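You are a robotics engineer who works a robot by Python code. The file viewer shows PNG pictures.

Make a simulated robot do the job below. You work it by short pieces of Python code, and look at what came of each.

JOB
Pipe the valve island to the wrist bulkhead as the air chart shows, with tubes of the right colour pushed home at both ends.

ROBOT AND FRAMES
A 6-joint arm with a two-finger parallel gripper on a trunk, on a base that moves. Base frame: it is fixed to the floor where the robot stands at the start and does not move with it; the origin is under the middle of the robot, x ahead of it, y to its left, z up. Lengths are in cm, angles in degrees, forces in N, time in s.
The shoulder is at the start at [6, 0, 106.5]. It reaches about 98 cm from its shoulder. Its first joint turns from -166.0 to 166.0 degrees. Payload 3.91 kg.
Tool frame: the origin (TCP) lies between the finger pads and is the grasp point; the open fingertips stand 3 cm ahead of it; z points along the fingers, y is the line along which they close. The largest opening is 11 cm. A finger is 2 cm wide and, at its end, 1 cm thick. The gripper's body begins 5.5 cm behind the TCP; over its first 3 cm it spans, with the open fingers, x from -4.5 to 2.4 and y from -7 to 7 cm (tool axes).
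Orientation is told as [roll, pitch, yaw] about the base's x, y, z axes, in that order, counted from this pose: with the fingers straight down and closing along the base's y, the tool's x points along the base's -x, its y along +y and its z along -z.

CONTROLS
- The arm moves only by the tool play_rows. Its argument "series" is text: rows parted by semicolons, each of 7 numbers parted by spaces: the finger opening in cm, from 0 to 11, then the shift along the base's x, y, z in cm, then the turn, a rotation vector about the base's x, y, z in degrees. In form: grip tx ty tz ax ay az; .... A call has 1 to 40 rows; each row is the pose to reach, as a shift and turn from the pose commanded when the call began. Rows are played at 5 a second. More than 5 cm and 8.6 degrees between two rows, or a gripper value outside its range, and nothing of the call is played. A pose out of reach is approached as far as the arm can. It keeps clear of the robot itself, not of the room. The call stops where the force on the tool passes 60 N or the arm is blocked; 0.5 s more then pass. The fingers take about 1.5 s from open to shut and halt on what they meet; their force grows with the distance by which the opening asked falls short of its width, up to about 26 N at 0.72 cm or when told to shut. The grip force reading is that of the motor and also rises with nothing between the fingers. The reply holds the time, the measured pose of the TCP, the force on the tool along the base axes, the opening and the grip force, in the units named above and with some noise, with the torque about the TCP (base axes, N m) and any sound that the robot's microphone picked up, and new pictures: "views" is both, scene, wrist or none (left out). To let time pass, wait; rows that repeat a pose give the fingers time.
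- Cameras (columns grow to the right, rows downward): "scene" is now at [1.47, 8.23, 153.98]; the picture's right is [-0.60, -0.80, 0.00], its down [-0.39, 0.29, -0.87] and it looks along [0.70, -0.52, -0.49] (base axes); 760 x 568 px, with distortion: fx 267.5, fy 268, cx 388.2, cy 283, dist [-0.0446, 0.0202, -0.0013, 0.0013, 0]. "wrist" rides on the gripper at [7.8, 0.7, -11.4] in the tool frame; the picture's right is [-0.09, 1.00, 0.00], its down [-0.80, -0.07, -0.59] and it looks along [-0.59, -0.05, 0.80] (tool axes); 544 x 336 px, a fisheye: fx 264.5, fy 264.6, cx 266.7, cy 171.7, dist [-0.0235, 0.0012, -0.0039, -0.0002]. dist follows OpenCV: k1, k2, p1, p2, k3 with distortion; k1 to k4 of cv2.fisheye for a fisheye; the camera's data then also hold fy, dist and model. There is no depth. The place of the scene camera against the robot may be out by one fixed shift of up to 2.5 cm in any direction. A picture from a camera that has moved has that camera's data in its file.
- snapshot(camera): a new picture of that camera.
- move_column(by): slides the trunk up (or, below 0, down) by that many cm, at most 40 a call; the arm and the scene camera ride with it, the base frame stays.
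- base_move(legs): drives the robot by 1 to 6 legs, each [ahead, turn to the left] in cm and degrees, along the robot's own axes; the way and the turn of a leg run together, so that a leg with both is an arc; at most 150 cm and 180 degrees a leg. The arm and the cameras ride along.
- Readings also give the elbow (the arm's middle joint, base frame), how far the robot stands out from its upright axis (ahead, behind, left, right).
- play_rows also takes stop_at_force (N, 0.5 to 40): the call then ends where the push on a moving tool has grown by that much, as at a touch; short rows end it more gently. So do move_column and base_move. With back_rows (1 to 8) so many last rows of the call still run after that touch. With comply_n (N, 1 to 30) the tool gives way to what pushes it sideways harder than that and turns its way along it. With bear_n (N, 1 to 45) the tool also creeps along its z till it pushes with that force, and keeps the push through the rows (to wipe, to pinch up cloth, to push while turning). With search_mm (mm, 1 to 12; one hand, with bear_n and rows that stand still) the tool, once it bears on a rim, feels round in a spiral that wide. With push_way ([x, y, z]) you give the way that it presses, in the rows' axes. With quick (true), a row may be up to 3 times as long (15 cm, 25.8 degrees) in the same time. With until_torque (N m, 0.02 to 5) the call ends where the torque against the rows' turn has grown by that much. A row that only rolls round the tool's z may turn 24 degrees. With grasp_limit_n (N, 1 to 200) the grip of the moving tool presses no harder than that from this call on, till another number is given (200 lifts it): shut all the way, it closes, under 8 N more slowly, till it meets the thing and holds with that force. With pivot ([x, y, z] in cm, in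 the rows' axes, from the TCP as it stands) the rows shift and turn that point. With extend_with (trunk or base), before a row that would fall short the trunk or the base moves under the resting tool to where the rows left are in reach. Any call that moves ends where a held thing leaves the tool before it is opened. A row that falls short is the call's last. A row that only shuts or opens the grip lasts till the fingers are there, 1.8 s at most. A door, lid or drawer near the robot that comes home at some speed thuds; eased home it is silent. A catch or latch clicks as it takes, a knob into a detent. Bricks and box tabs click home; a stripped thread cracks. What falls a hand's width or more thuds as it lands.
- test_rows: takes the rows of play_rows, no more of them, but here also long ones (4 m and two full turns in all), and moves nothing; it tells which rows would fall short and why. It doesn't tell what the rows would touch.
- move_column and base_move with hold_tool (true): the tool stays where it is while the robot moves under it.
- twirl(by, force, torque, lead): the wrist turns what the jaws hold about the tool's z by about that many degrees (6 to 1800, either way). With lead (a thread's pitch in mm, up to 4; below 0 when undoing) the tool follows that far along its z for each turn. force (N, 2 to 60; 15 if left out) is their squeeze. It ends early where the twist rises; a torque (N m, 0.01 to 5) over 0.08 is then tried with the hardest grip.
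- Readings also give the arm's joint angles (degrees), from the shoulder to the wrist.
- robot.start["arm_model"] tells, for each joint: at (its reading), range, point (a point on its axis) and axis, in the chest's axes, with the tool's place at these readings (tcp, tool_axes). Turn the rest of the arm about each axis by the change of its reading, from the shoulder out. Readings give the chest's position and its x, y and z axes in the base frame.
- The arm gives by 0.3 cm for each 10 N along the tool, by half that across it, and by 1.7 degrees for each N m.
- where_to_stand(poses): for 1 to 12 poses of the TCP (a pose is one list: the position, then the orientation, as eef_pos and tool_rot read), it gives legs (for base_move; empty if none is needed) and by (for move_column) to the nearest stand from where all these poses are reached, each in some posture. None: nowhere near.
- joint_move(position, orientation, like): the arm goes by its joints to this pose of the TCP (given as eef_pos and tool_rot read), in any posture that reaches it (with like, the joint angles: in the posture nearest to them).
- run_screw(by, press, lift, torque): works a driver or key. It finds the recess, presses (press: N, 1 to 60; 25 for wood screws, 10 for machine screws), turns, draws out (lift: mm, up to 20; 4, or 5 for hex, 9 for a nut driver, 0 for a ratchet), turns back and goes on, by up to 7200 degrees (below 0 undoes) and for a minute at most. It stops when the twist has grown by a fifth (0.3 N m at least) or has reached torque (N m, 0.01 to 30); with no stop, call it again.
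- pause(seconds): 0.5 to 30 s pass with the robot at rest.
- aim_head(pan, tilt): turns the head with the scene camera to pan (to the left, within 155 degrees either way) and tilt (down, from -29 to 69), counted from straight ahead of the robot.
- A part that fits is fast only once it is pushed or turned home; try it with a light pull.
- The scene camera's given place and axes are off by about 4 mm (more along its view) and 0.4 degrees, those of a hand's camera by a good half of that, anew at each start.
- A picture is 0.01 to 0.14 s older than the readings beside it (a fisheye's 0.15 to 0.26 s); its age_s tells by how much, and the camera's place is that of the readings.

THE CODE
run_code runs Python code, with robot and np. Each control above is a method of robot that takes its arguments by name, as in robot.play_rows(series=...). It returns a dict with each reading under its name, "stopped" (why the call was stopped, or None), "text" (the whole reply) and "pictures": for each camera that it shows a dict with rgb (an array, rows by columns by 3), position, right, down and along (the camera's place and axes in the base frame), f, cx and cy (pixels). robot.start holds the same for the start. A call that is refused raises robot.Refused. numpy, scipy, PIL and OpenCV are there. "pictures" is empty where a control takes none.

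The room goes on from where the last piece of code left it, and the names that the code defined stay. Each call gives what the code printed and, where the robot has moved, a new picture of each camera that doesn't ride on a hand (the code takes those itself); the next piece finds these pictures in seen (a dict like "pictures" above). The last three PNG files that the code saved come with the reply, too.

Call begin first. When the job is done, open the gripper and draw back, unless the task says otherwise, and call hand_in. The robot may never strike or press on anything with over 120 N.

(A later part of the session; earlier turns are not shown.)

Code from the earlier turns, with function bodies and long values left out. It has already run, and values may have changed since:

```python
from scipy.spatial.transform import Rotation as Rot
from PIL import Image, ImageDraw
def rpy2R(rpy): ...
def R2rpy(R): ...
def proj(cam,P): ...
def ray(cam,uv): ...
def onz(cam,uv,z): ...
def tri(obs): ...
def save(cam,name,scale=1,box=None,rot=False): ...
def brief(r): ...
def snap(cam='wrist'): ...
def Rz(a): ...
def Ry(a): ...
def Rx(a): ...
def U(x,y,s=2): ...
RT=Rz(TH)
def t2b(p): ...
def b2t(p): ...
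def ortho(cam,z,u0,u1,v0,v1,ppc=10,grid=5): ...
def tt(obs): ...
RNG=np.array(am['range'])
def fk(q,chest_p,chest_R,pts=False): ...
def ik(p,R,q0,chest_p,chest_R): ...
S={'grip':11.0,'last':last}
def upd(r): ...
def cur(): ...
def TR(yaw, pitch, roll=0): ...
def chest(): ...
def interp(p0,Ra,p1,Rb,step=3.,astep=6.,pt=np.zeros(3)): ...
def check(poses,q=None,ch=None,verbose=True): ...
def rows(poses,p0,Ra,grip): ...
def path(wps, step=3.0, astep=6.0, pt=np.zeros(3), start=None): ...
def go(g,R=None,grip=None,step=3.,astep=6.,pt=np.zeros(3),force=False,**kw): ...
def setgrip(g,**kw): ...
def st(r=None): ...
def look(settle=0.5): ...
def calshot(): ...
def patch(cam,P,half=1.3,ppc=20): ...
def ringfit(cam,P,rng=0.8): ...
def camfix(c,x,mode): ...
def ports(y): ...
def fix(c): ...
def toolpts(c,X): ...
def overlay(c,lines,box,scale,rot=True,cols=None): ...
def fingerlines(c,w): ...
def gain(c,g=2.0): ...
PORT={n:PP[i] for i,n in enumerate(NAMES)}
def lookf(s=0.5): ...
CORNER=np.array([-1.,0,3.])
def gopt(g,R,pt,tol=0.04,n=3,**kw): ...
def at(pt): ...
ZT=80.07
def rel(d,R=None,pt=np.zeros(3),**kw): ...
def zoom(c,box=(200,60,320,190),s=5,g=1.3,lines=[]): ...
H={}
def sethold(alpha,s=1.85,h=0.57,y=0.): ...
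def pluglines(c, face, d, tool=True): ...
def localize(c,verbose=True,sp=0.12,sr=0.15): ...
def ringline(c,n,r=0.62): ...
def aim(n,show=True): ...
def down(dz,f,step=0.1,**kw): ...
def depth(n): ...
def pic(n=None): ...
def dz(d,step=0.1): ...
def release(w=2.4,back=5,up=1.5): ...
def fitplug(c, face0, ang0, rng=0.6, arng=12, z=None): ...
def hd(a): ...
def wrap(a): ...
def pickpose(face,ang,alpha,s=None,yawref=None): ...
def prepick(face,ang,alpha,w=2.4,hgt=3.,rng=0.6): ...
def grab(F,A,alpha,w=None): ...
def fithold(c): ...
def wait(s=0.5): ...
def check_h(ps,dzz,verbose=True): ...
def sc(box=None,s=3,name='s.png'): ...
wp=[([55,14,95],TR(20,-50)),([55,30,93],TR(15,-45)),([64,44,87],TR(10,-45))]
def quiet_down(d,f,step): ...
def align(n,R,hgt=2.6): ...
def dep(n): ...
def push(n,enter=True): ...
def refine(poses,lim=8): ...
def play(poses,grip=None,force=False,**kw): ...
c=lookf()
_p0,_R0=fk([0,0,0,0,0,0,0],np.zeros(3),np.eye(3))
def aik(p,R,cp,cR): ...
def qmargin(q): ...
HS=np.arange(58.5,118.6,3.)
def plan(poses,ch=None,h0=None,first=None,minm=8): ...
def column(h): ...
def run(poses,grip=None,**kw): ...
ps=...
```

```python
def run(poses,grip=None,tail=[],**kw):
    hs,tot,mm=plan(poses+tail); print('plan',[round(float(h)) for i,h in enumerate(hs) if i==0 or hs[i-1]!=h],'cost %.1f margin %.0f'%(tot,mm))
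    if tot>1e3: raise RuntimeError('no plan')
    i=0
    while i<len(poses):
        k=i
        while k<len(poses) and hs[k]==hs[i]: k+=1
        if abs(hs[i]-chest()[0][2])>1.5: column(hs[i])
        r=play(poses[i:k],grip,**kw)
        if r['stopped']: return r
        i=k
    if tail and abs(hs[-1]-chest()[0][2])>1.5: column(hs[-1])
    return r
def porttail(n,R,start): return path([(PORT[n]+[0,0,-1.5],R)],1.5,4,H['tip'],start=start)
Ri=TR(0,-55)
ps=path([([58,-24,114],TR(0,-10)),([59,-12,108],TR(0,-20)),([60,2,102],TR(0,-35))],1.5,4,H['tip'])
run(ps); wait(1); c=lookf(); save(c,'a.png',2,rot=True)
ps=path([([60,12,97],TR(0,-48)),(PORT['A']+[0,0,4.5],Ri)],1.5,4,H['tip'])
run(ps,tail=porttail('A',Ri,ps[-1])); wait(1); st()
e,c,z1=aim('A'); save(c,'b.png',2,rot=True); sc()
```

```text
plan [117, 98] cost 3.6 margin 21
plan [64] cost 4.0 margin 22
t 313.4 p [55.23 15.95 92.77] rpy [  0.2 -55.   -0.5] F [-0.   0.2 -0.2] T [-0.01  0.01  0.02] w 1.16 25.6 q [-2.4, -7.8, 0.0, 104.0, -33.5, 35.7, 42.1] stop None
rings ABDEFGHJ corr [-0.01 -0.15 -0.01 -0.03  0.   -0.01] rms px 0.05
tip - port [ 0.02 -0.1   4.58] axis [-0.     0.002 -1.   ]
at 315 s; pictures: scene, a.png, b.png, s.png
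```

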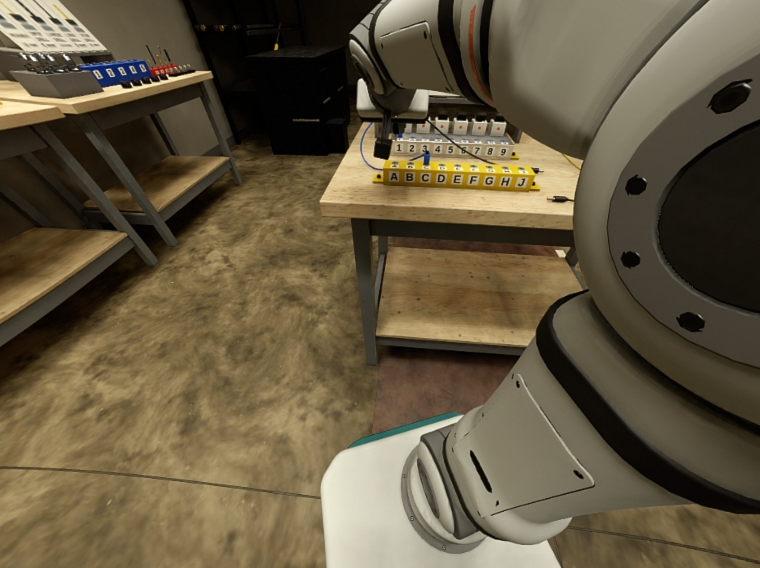

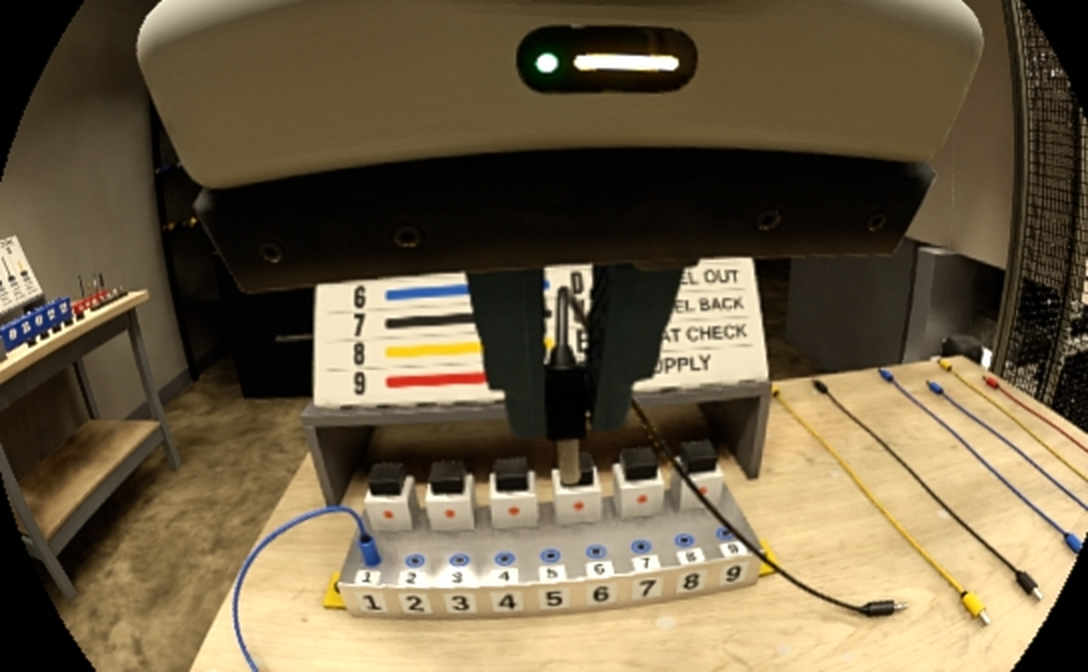

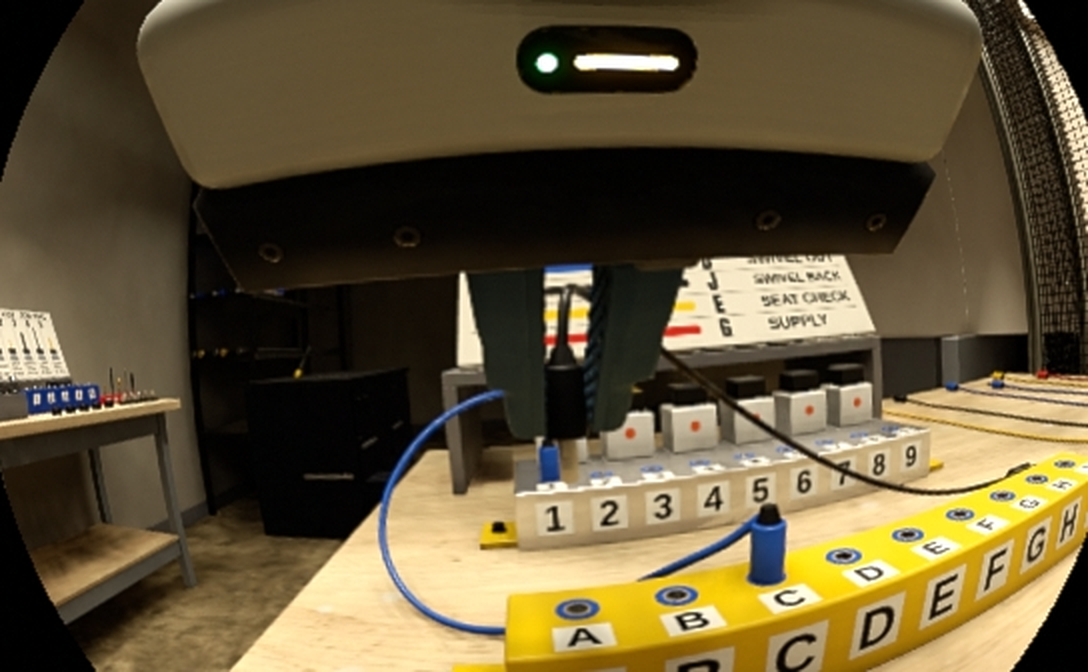

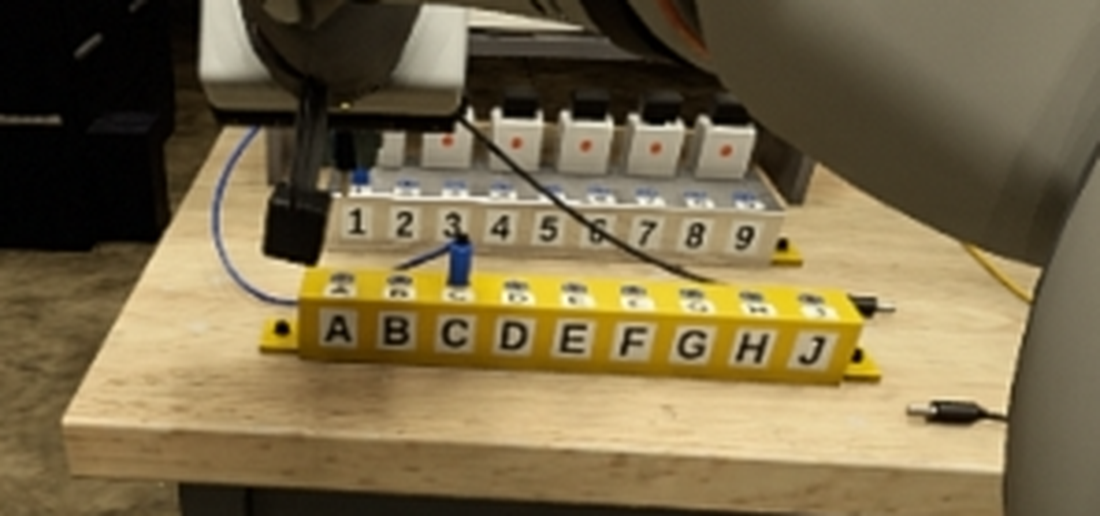

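```python
z=align('A',Ri); Image.fromarray(z).save('a.png')
ok,z=push('A'); print(ok); Image.fromarray(z).save('b.png')
```

```text
rings ABDEFGHJ corr [ 0.01 -0.15 -0.02  0.   -0.    0.02] rms px 0.05
tip - port [ 0.04 -0.1   4.57] axis [ 0.     0.002 -1.   ]
rings ABDEFG corr [ 0.05 -0.12  0.12  0.01 -0.01  0.  ] rms px 0.04
err [-0.08  0.01  2.64]
above port [0.02 0.03 0.29] [-0.1  0.4 -0.2]
enter True [] [-0.   0.2  0.4] [ 0.06 -0.06 -0.14]
NOT ENTERED
False
at 323 s; pictures: scene, a.png, b.png
```

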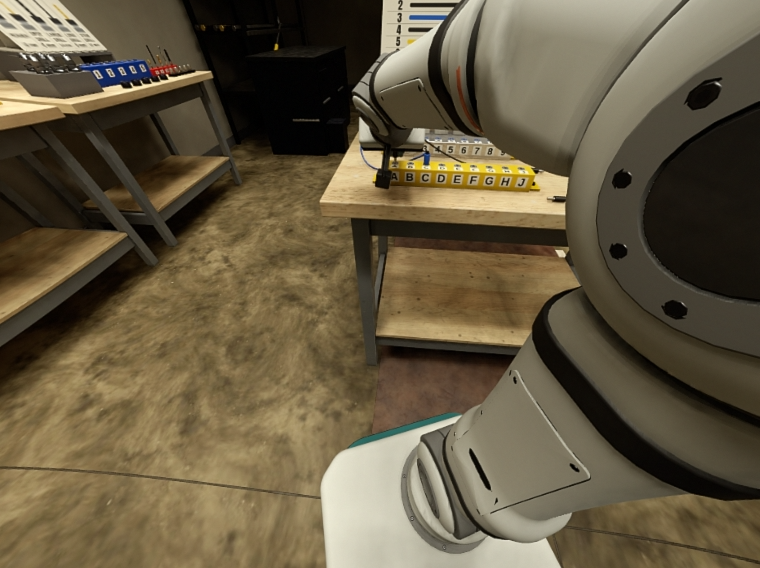

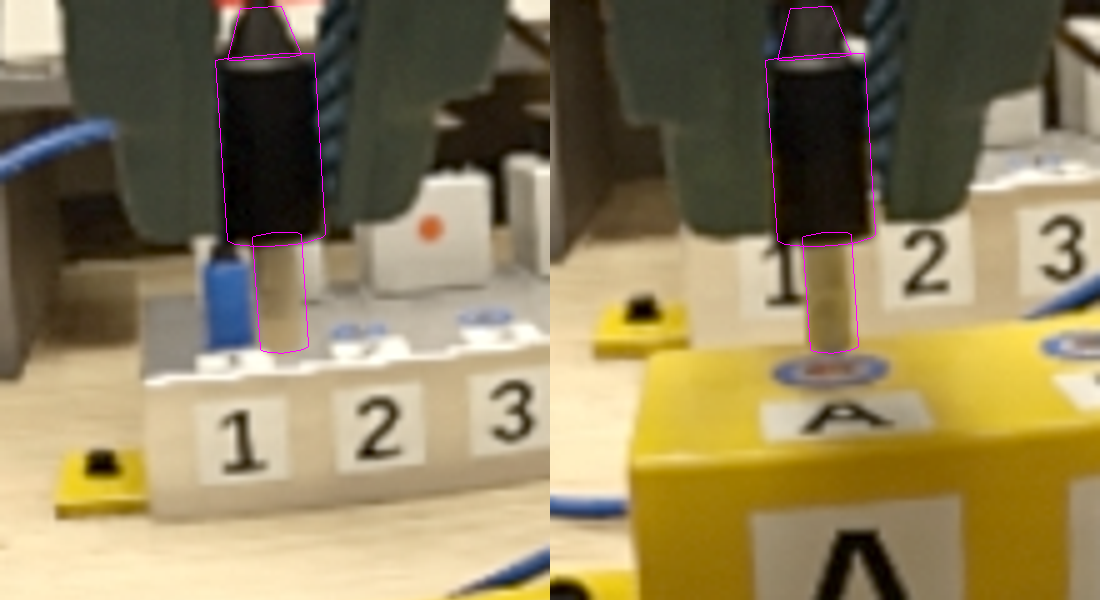

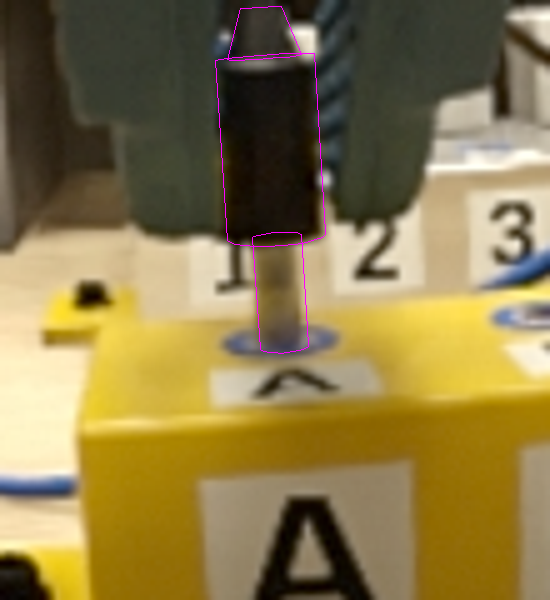

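```python
def sethold(alpha,s=1.85,h=0.57,y=0.,tilt=0.):
    a=np.radians(alpha); d0=np.array([np.cos(a),0,np.sin(a)]); up0=np.array([np.sin(a),0,-np.cos(a)])
    a=np.radians(alpha+tilt); d=np.array([np.cos(a),0,np.sin(a)]); up=np.array([np.sin(a),0,-np.cos(a)])
    H.update(alpha=alpha,d=d,up=up,s=s,h=h,y=y,tilt=tilt); H['face']=CORNER+h*up0+0.2*d0+(s-0.2)*d+np.array([0,y,0]); H['tip']=H['face']+1.4*d
dz(0.6)
c=lookf()
def rims(c):
    a=np.linspace(0,2*np.pi,40); side=np.cross(H['d'],H['up']); circ=np.outer(np.cos(a),H['up'])+np.outer(np.sin(a),side)
    return [proj(c,toolpts(c,H['face']+s*H['d']+r*circ)) for s,r in[(-2.2,.6),(0,.6),(1.4,.3)]]
# average several pictures against the grain
cs=[snap()['rgb'].astype(float) for i in range(6)]; c['rgb']=np.mean(cs,0).astype(np.uint8)
zs=[zoom(c,(243,88,278,168),12,1.8)]
for t in (0,4,8):
    sethold(35,H['s'],H['h'],0,t); zs.append(zoom(c,(243,88,278,168),12,1.8,rims(c)))
Image.fromarray(np.hstack(zs)).save('a.png')
```

```text
at 326 s; pictures: scene, a.png
```

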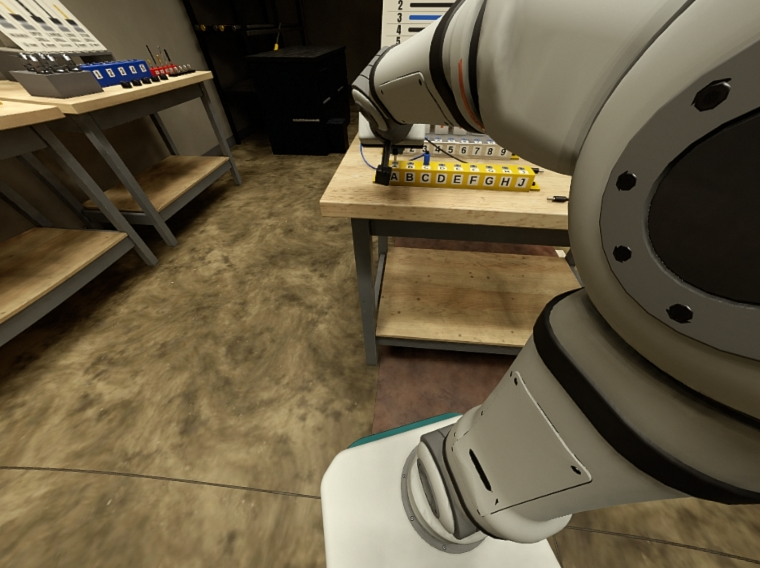

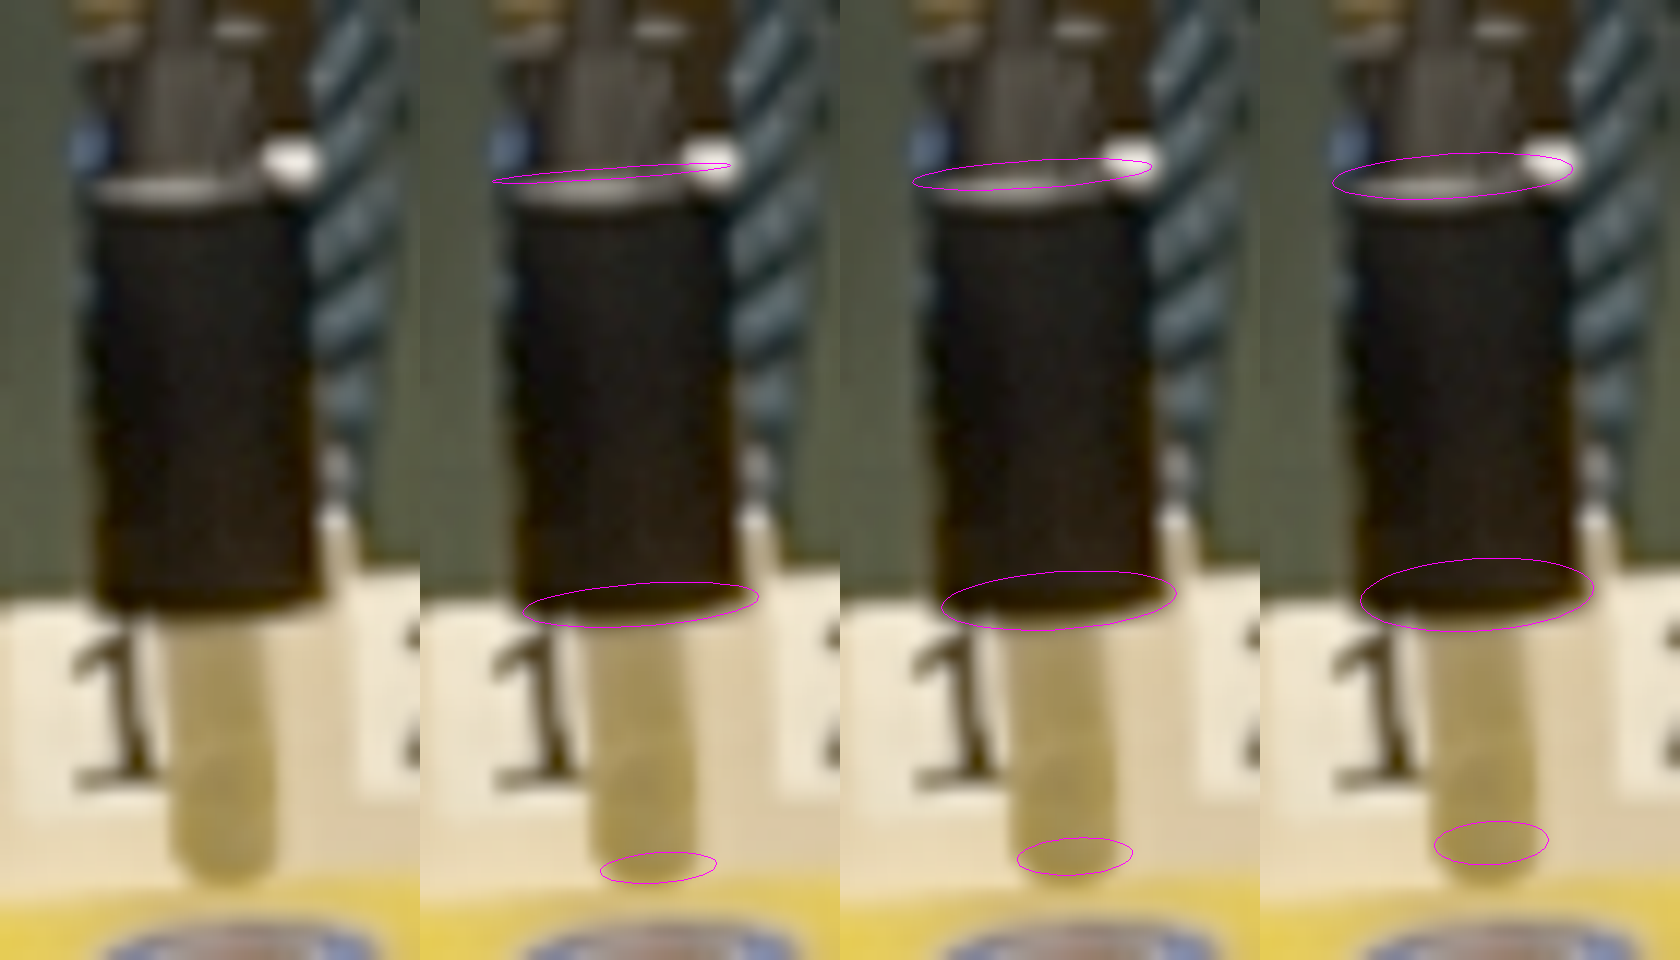

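```python
sethold(35,H['s'],H['h'],0,0)
def avgpic(n=4):
    c=lookf(); c['rgb']=np.mean([c['rgb'].astype(float)]+[snap()['rgb'].astype(float) for i in range(n)],0).astype(np.uint8); return c
stp,h,F=quiet_down(0.9,3,0.05); print(stp,F,dep('A'))
c=avgpic(); z1=zoom(c,(235,80,285,130),14,1.4)
F=dz(-0.12); print(F,dep('A')); F=b2t(wait(2)['mean force']); print(F)
c=avgpic(); z2=zoom(c,(235,80,285,130),14,1.4)
Image.fromarray(np.hstack([z1,z2])).save('a.png')
```

```text
stopped in row 16: the force on the tool changed by as much as was asked; the commanded pose now lies on the row's line, as far along as the tool got [0.725 0.089 0.95 ] [ 0.16  0.04 -0.12]
[ 1.556 -0.251  1.13 ] [ 0.29 -0.08 -0.16]
[2.614 0.006 0.98 ]
at 334 s; pictures: scene, a.png
```

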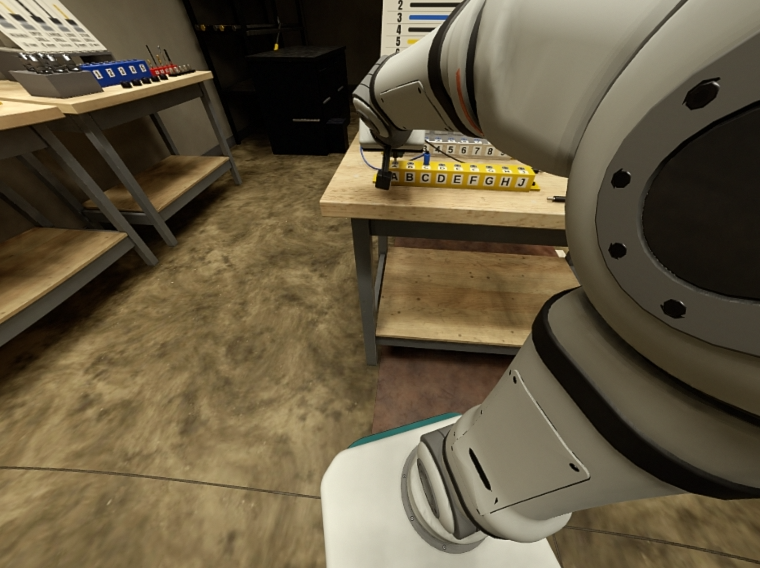

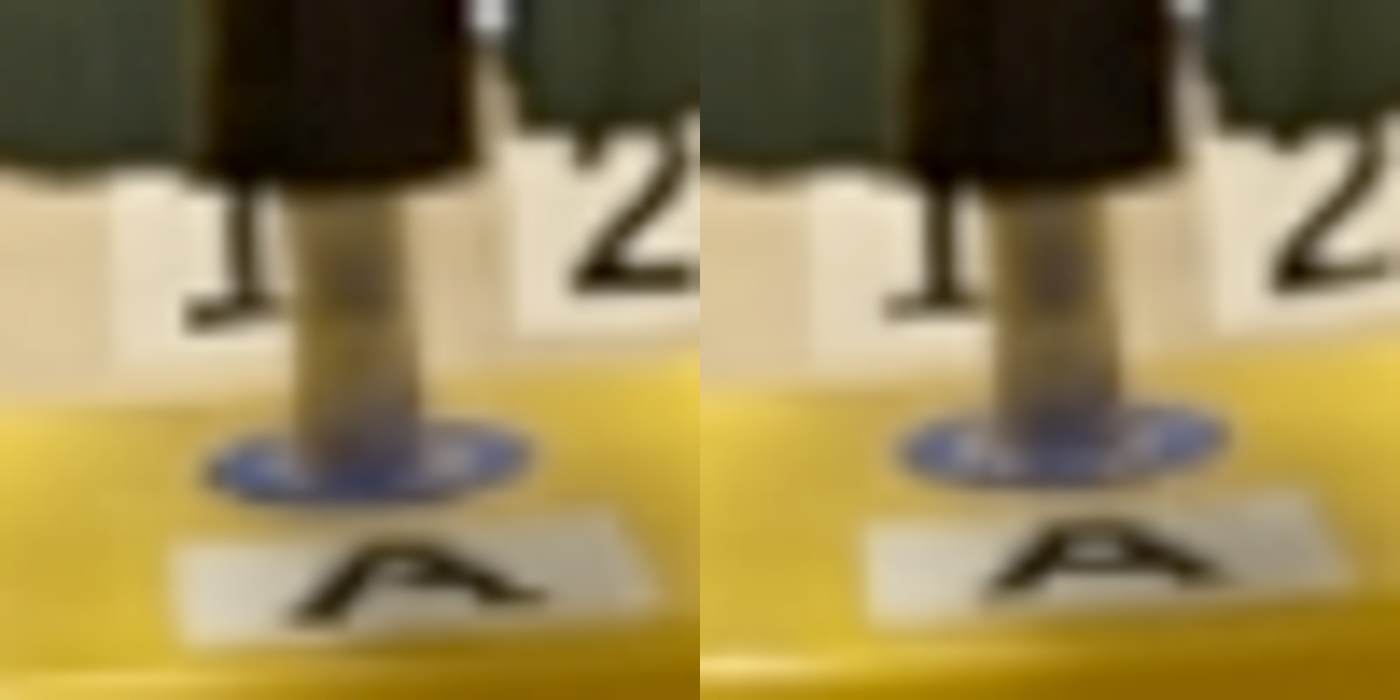

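```python
def step3(d,f=8):
    d=np.array(d,float); n=max(1,int(np.ceil(np.linalg.norm(d)/0.06))); b=t2b(d)
    ser='; '.join('%.2f %.3f %.3f %.3f 0 0 0'%(S['grip'],*(b*(i+1)/n)) for i in range(n))
    r=upd(robot.play_rows(series=ser,stop_at_force=f)); heard=[l for l in r['text'].split('\n') if 'heard' in l]
    stp=r['stopped']; r=wait(1.0); heard+=[l for l in r['text'].split('\n') if 'heard' in l]
    return bool(stp),heard,b2t(r['mean force'])
def feel(n,maxit=14):
    F=b2t(wait(1.0)['mean force'])
    for i in range(maxit):
        if dep(n)[2]<-0.72: return True
        lat=np.clip(F[:2]*0.04,-0.15,0.15) if np.linalg.norm(F[:2])>0.7 else np.zeros(2)
        dn=0.2 if F[2]<3.5 else (0.08 if F[2]<6.5 else 0.0)
        if dn==0 and not lat.any(): return dep(n)[2]<-0.4
        stp,h,F=step3([lat[0],lat[1],-dn],12); print(' feel',stp,h,np.round(F,1),dep(n))
    return dep(n)[2]<-0.4
print(feel('A')); Image.fromarray(pic()).save('a.png')
```

```text
feel False [] [0.2 0.1 2.5] [ 0.15 -0.05 -0.33]
 feel False [] [ 0.5 -0.1  4.4] [ 0.09 -0.04 -0.51]
 feel False [] [ 0.6 -0.5  3.2] [ 0.22 -0.14 -0.57]
 feel False [] [-2.1  1.3  3.5] [ 0.21 -0.08 -0.7 ]
 feel False [] [ 0.2 -0.3  5.2] [ 0.09 -0.09 -0.78]
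True
at 346 s; pictures: scene, a.png
```

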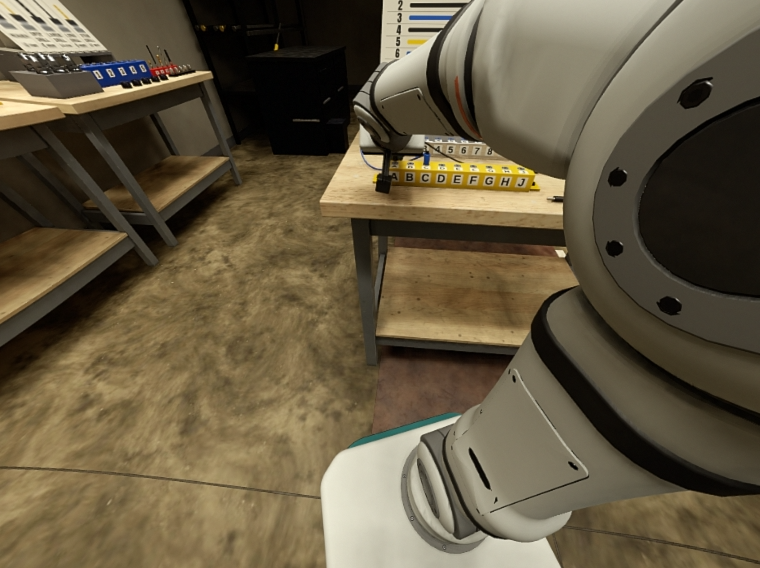

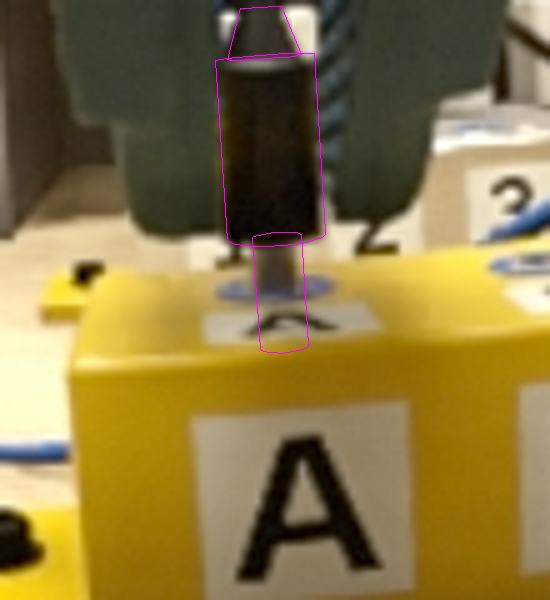

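```python
ok,z=push('A',False); print(ok); Image.fromarray(z).save('a.png')
if ok:
    release(2.2,4,3)
    ps=path([([52,12,100],TR(10,-40)),([58,-6,102],TR(50,-5)),([65,-16,90],TR(88,28))],2.5,6,CORNER); run(ps,grip=3)
    c=lookf(); save(c,'b.png',2,rot=True); ortho(c,80.65,58,76,-28,-8,35,1).save('c.png')
```

```text
push False [] [4.  0.1 7.5] [ 0.18 -0.07 -0.83]
push False [] [ 2.2 -0.  11.9] [ 0.14 -0.03 -0.97]
push False [] [ 2.5 -1.9 13.9] [ 0.16 -0.08 -1.08]
push False ['heard: snap'] [ 1.7  0.1 11.5] [ 0.19 -0.07 -1.3 ]
seat False [] [ 1.8 -0.2 13.4] [ 0.19 -0.05 -1.3 ]
pull [-1.  -0.4 -5.8] moved -0.09
True
t 365.4 p [51.19 16.04 89.71] rpy [ -0.2 -54.9  -0. ] F [-0.4 -0.1  0.5] T [ 0.   -0.04  0.02] w 2.15 0.2 q [-5.4, -12.6, 0.0, 113.0, -39.6, 34.2, 49.9] stop None
  >> joints allow a turn about the tool's z of: [120.0, -220.0]
plan [65, 82] cost 3.5 margin 25
at 376 s; pictures: scene, a.png, b.png, c.png
```

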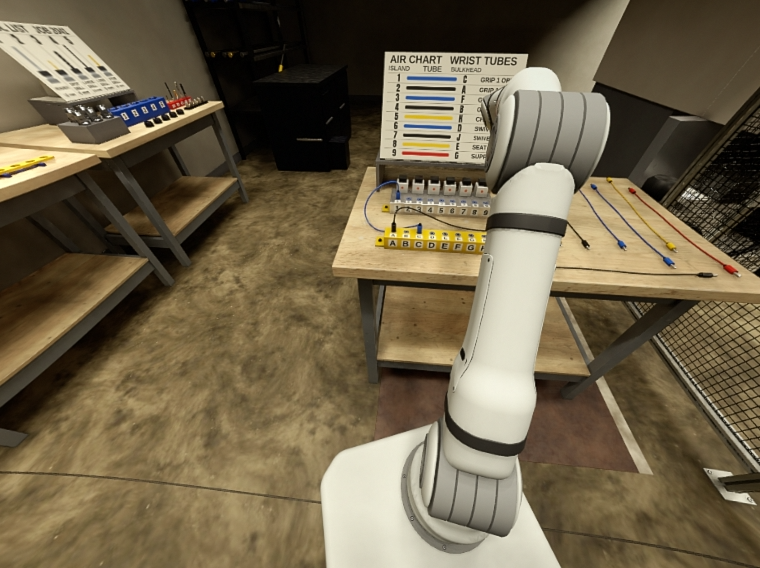

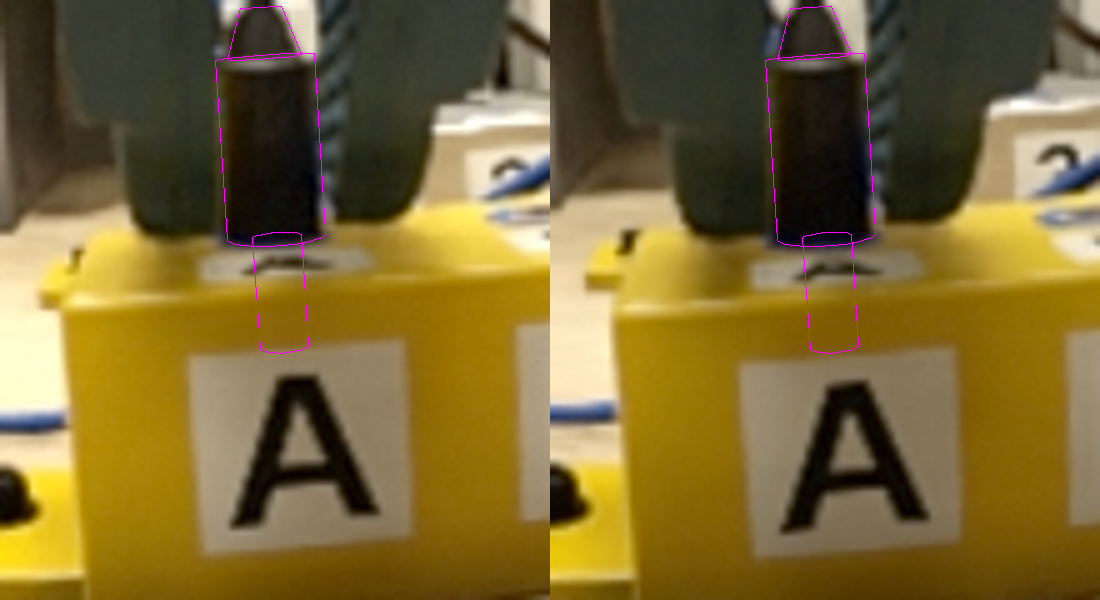

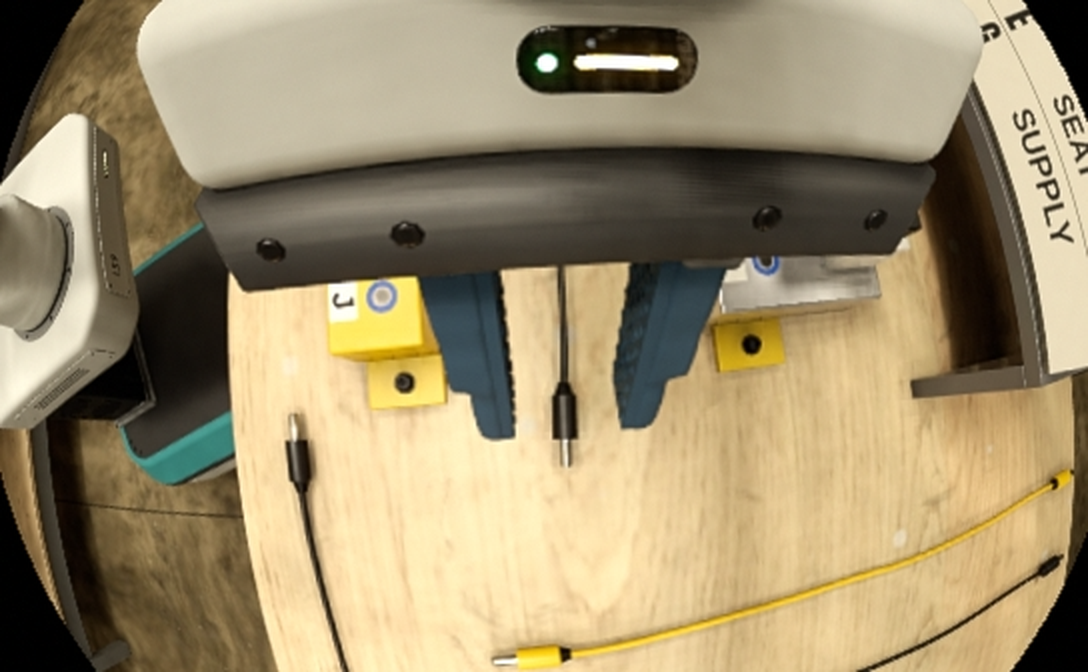

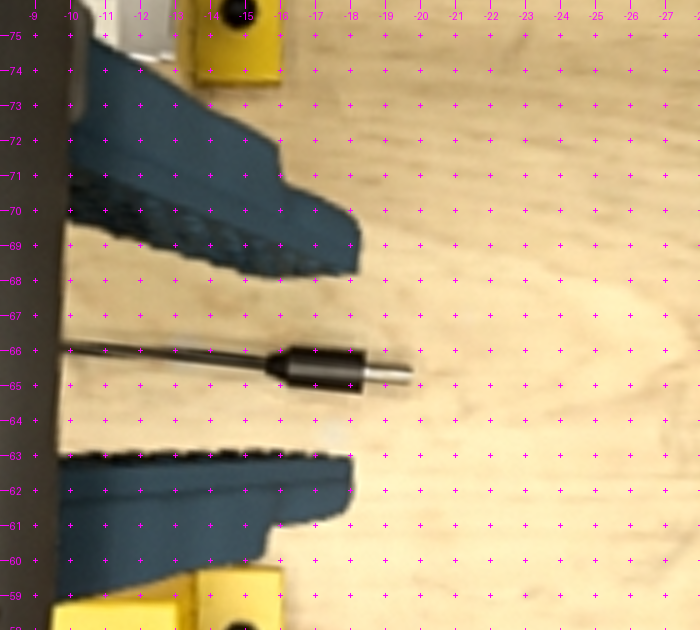

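```python
def sethold(alpha,s=1.85,h=0.66,y=0.05,tilt=0.):
    a=np.radians(alpha); d0=np.array([np.cos(a),0,np.sin(a)]); up0=np.array([np.sin(a),0,-np.cos(a)])
    a=np.radians(alpha+tilt); d=np.array([np.cos(a),0,np.sin(a)]); up=np.array([np.sin(a),0,-np.cos(a)])
    H.update(alpha=alpha,d=d,up=up,s=s,h=h,y=y,tilt=tilt); H['face']=CORNER+h*up0+0.2*d0+(s-0.2)*d+np.array([0,y,0]); H['tip']=H['face']+1.4*d
def pickpose(face,ang,alpha,s=None,yawref=None):
    s=s or 2*np.cos(np.radians(alpha))+0.3
    g=np.array(face,float)-s*hd(ang); g[2]=ZT
    return g,TR(wrap(ang+180),alpha),s
def down(dz,f,step=0.1,**kw):
    n=int(np.ceil(abs(dz)/step))
    ser='; '.join('%.2f 0 0 %.3f 0 0 0'%(S['grip'],-dz*(i+1)/n) for i in range(n))
    return upd(robot.play_rows(series=ser,stop_at_force=f,**kw))
F,A,z=prepick([65.42,-18.35],-94,38,w=2.6)
z2=grab(F,A,38)
if z2 is not None:
    rel([0,1,3],step=1); c=lookf(); fithold(c)
    Image.fromarray(np.hstack([z2,zoom(c,lines=pluglines(c,H['face'],H['d']))])).save('a.png')
```

```text
plug face [ 65.31 -18.6   80.67] ang -95.1 score 238
plug face [ 65.34 -18.54  80.67] ang -94.7 score 240
touch z 79.96
t 386.9 p [ 65.5  -15.61  83.01] rpy [-0.3 38.  85. ] F [ 0.3  0.1 -0. ] T [0.03 0.01 0.02] w 1.19 26.1 q [25.3, 35.7, 0.0, 81.5, -41.4, 68.7, -72.3] stop None
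hold s 1.80 (planned 1.88) score 243
hold s 1.80 (planned 1.80) score 279
at 389 s; pictures: scene, a.png
```

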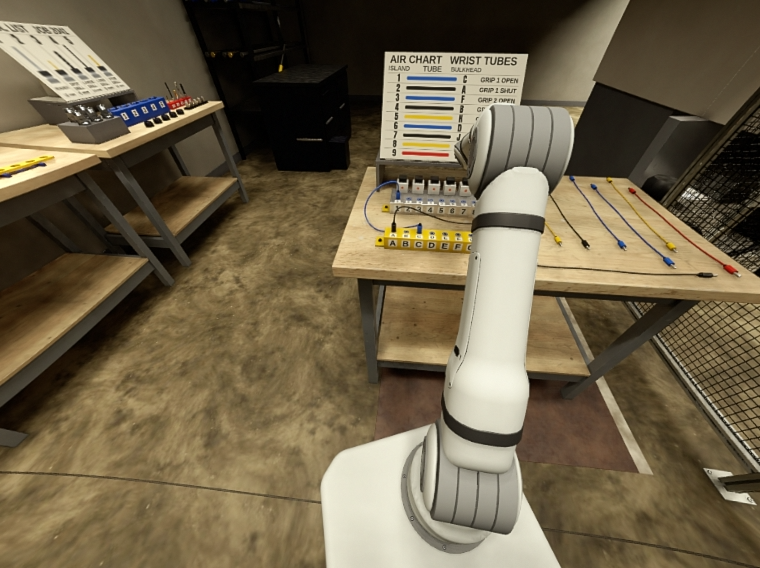

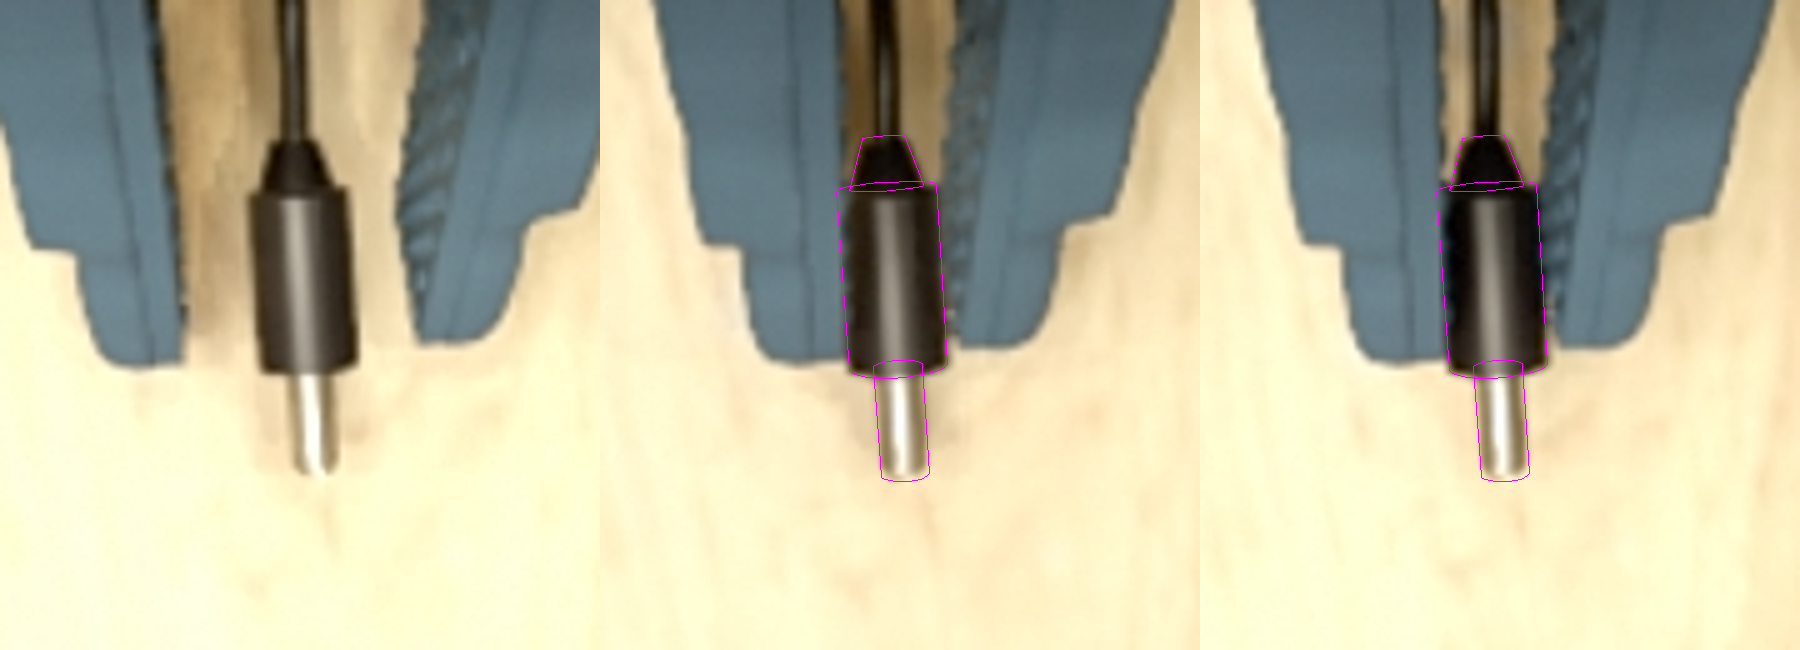

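```python
Ri=TR(50,-52)
ps=path([([66,-10,92],TR(82,0)),([68,5,103],TR(55,-35)),([70,25,104],TR(42,-45)),([70,42,96],TR(35,-48))],2,5,H['tip'])
run(ps); ps=path([([69,51,87],TR(35,-50))],0.5,3,H['tip']); run(ps,stop_at_force=3); wait(1); st(); sc((250,90,560,300),name='a.png')
ps=path([([73,40,97],TR(38,-50)),([74,25,100],TR(45,-52)),([75.6,12.5,96],Ri),(PORT['2']+[0,0,4.5],Ri)],1.5,5,H['tip'])
run(ps,tail=porttail('2',Ri,ps[-1])); wait(1); st()
e,c,z1=aim('2'); save(c,'b.png',2,rot=True); sc()
```

```text
plan [83] cost 0.0 margin 26
plan [83] cost 1.7 margin 13
STOPPED: stopped in row 18: the force on the tool changed by as much as was asked; the commanded pose now lies on the row's line, as far along as the tool got
t 402.6 p [67.51 46.15 94.85] rpy [  0.5 -49.1  34.7] F [-0.6 -2.  -0.8] T [-0.01 -0.    0.09] w 1.19 26.2 q [-15.0, 31.0, 0.0, 74.9, -0.9, 25.0, 1.3] stop None
plan [83] cost 0.1 margin 19
t 410.6 p [74.38 10.95 92.73] rpy [ -0.6 -52.   50.3] F [ 0.1 -0.1 -0.1] T [ 0.02 -0.02  0.  ] w 1.19 26.4 q [23.9, 28.8, 0.0, 83.1, 57.9, 47.9, -86.5] stop None
rings 23 corr [-0.01  0.01  0.03  0.02  0.   -0.01] rms px 0.06
tip - port [0.24 0.2  4.42] axis [ 0.005 -0.004 -1.   ]
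at 411 s; pictures: scene, a.png, b.png, s.png
```

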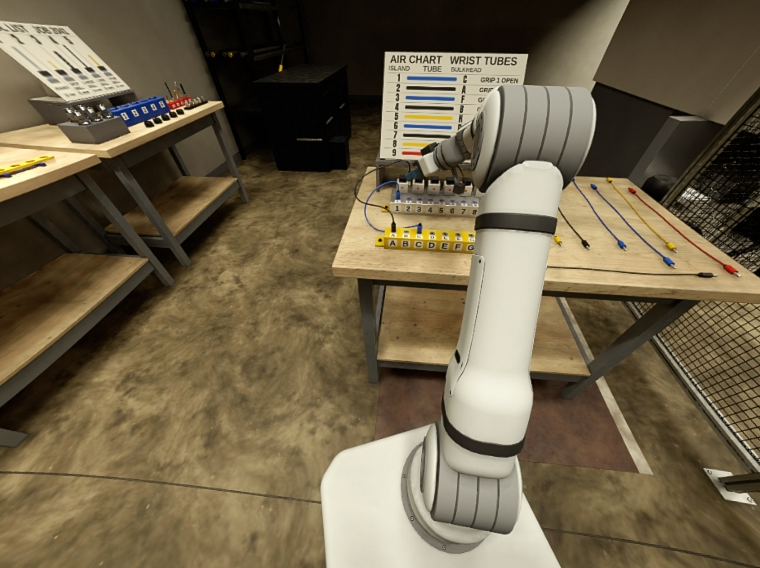

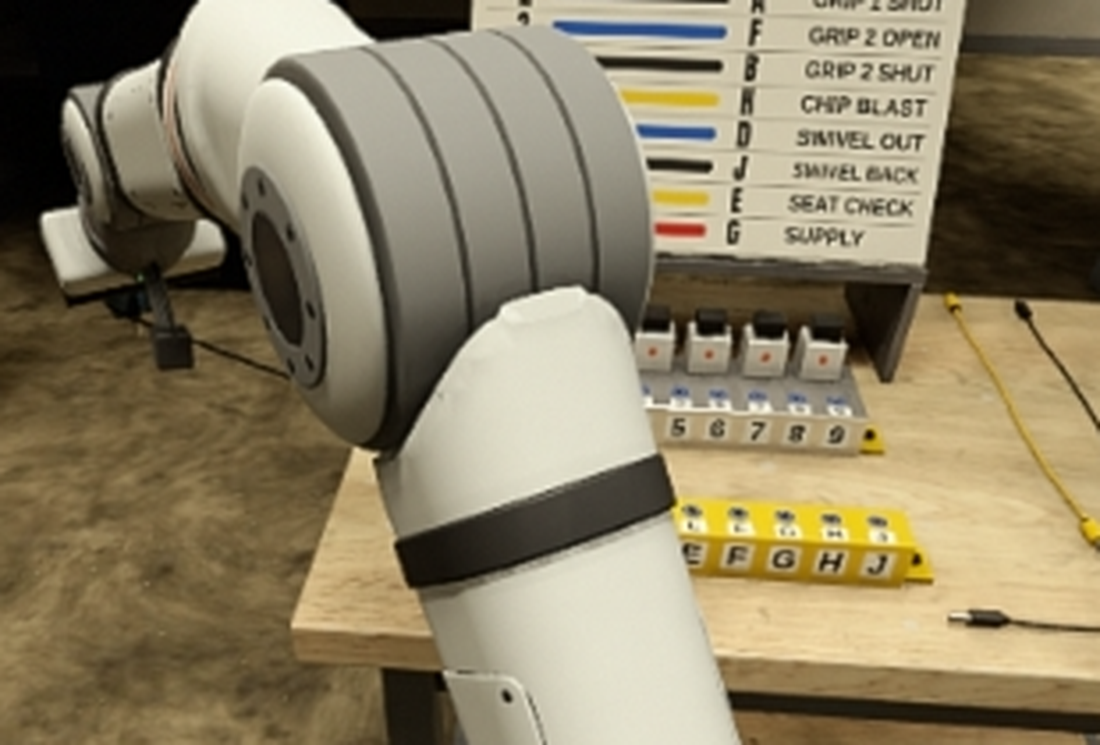

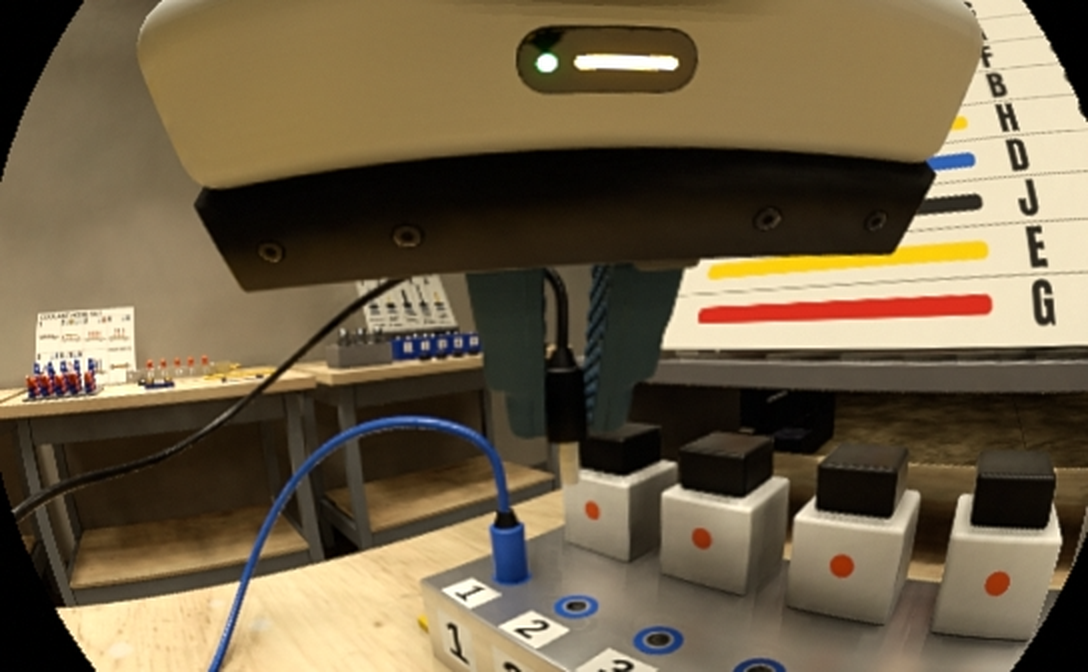

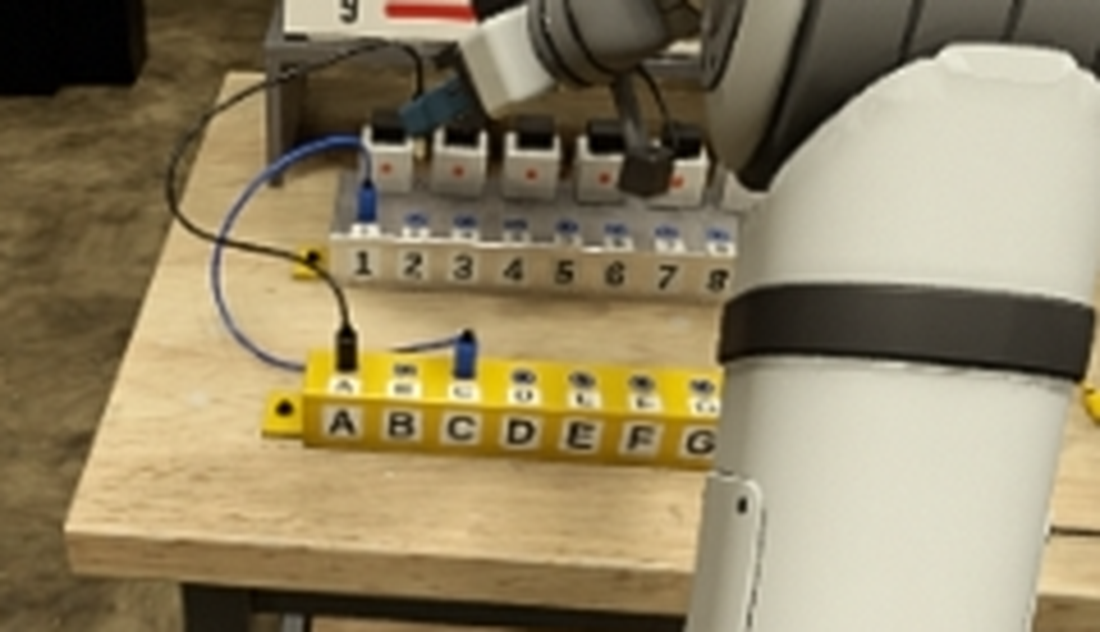

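```python
def insert(n,R):
    z=align(n,R); Image.fromarray(z).save('a.png')
    stp,h,F=quiet_down(dep(n)[2]+0.45,5,0.07); print('touch',bool(stp),h,np.round(F,1),dep(n))
    if not feel(n): print('NOT ENTERED'); Image.fromarray(pic()).save('b.png'); return False
    z0=pic(); ok,z=push(n,False); Image.fromarray(np.hstack([z0,z])).save('b.png'); print('seated' if ok else 'NOT SEATED'); return ok
ok=insert('2',Ri)
```

```text
rings 23 corr [-0.01  0.01  0.03  0.02  0.   -0.01] rms px 0.07
tip - port [0.24 0.21 4.42] axis [ 0.005 -0.004 -1.   ]
rings 2345 corr [-0.06 -0.07  0.07  0.02  0.01  0.01] rms px 0.09
err [-0.02 -0.13  2.57]
above port [-0.05  0.07  0.54] [-0.6 -0.2 -0.1]
touch True [] [-0.2  0.3  1.1] [-0.32 -0.04  0.12]
 feel False [] [ 2.3 -0.3  0.6] [ 0.03  0.07 -0.24]
 feel False [] [2.9 1.2 2.1] [-0.11  0.02 -0.42]
 feel False [] [ 0.7 -0.3  3.6] [-0.01 -0.   -0.43]
 feel False [] [-1.8  1.1  4.8] [ 0.05 -0.02 -0.47]
 feel False [] [ 0.1 -0.4  3. ] [ 0.03 -0.04 -0.7 ]
 feel False [] [-1.6 -0.8  4.9] [-0.04 -0.   -0.71]
 feel False [] [1.1 0.1 6.5] [ 0.03  0.04 -0.78]
push False [] [1.  0.4 8.7] [-0.    0.15 -0.84]
push False [] [ 1.4  0.2 10.2] [ 0.05  0.07 -0.98]
push False [] [ 1.3  0.9 10.7] [ 0.    0.14 -1.25]
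push False ['heard: snap'] [ 0.8 -0.2 12.2] [ 0.    0.13 -1.43]
pull [-1.7 -0.5 -5.8] moved 0.02
seated
at 449 s; pictures: scene, a.png, b.png
```

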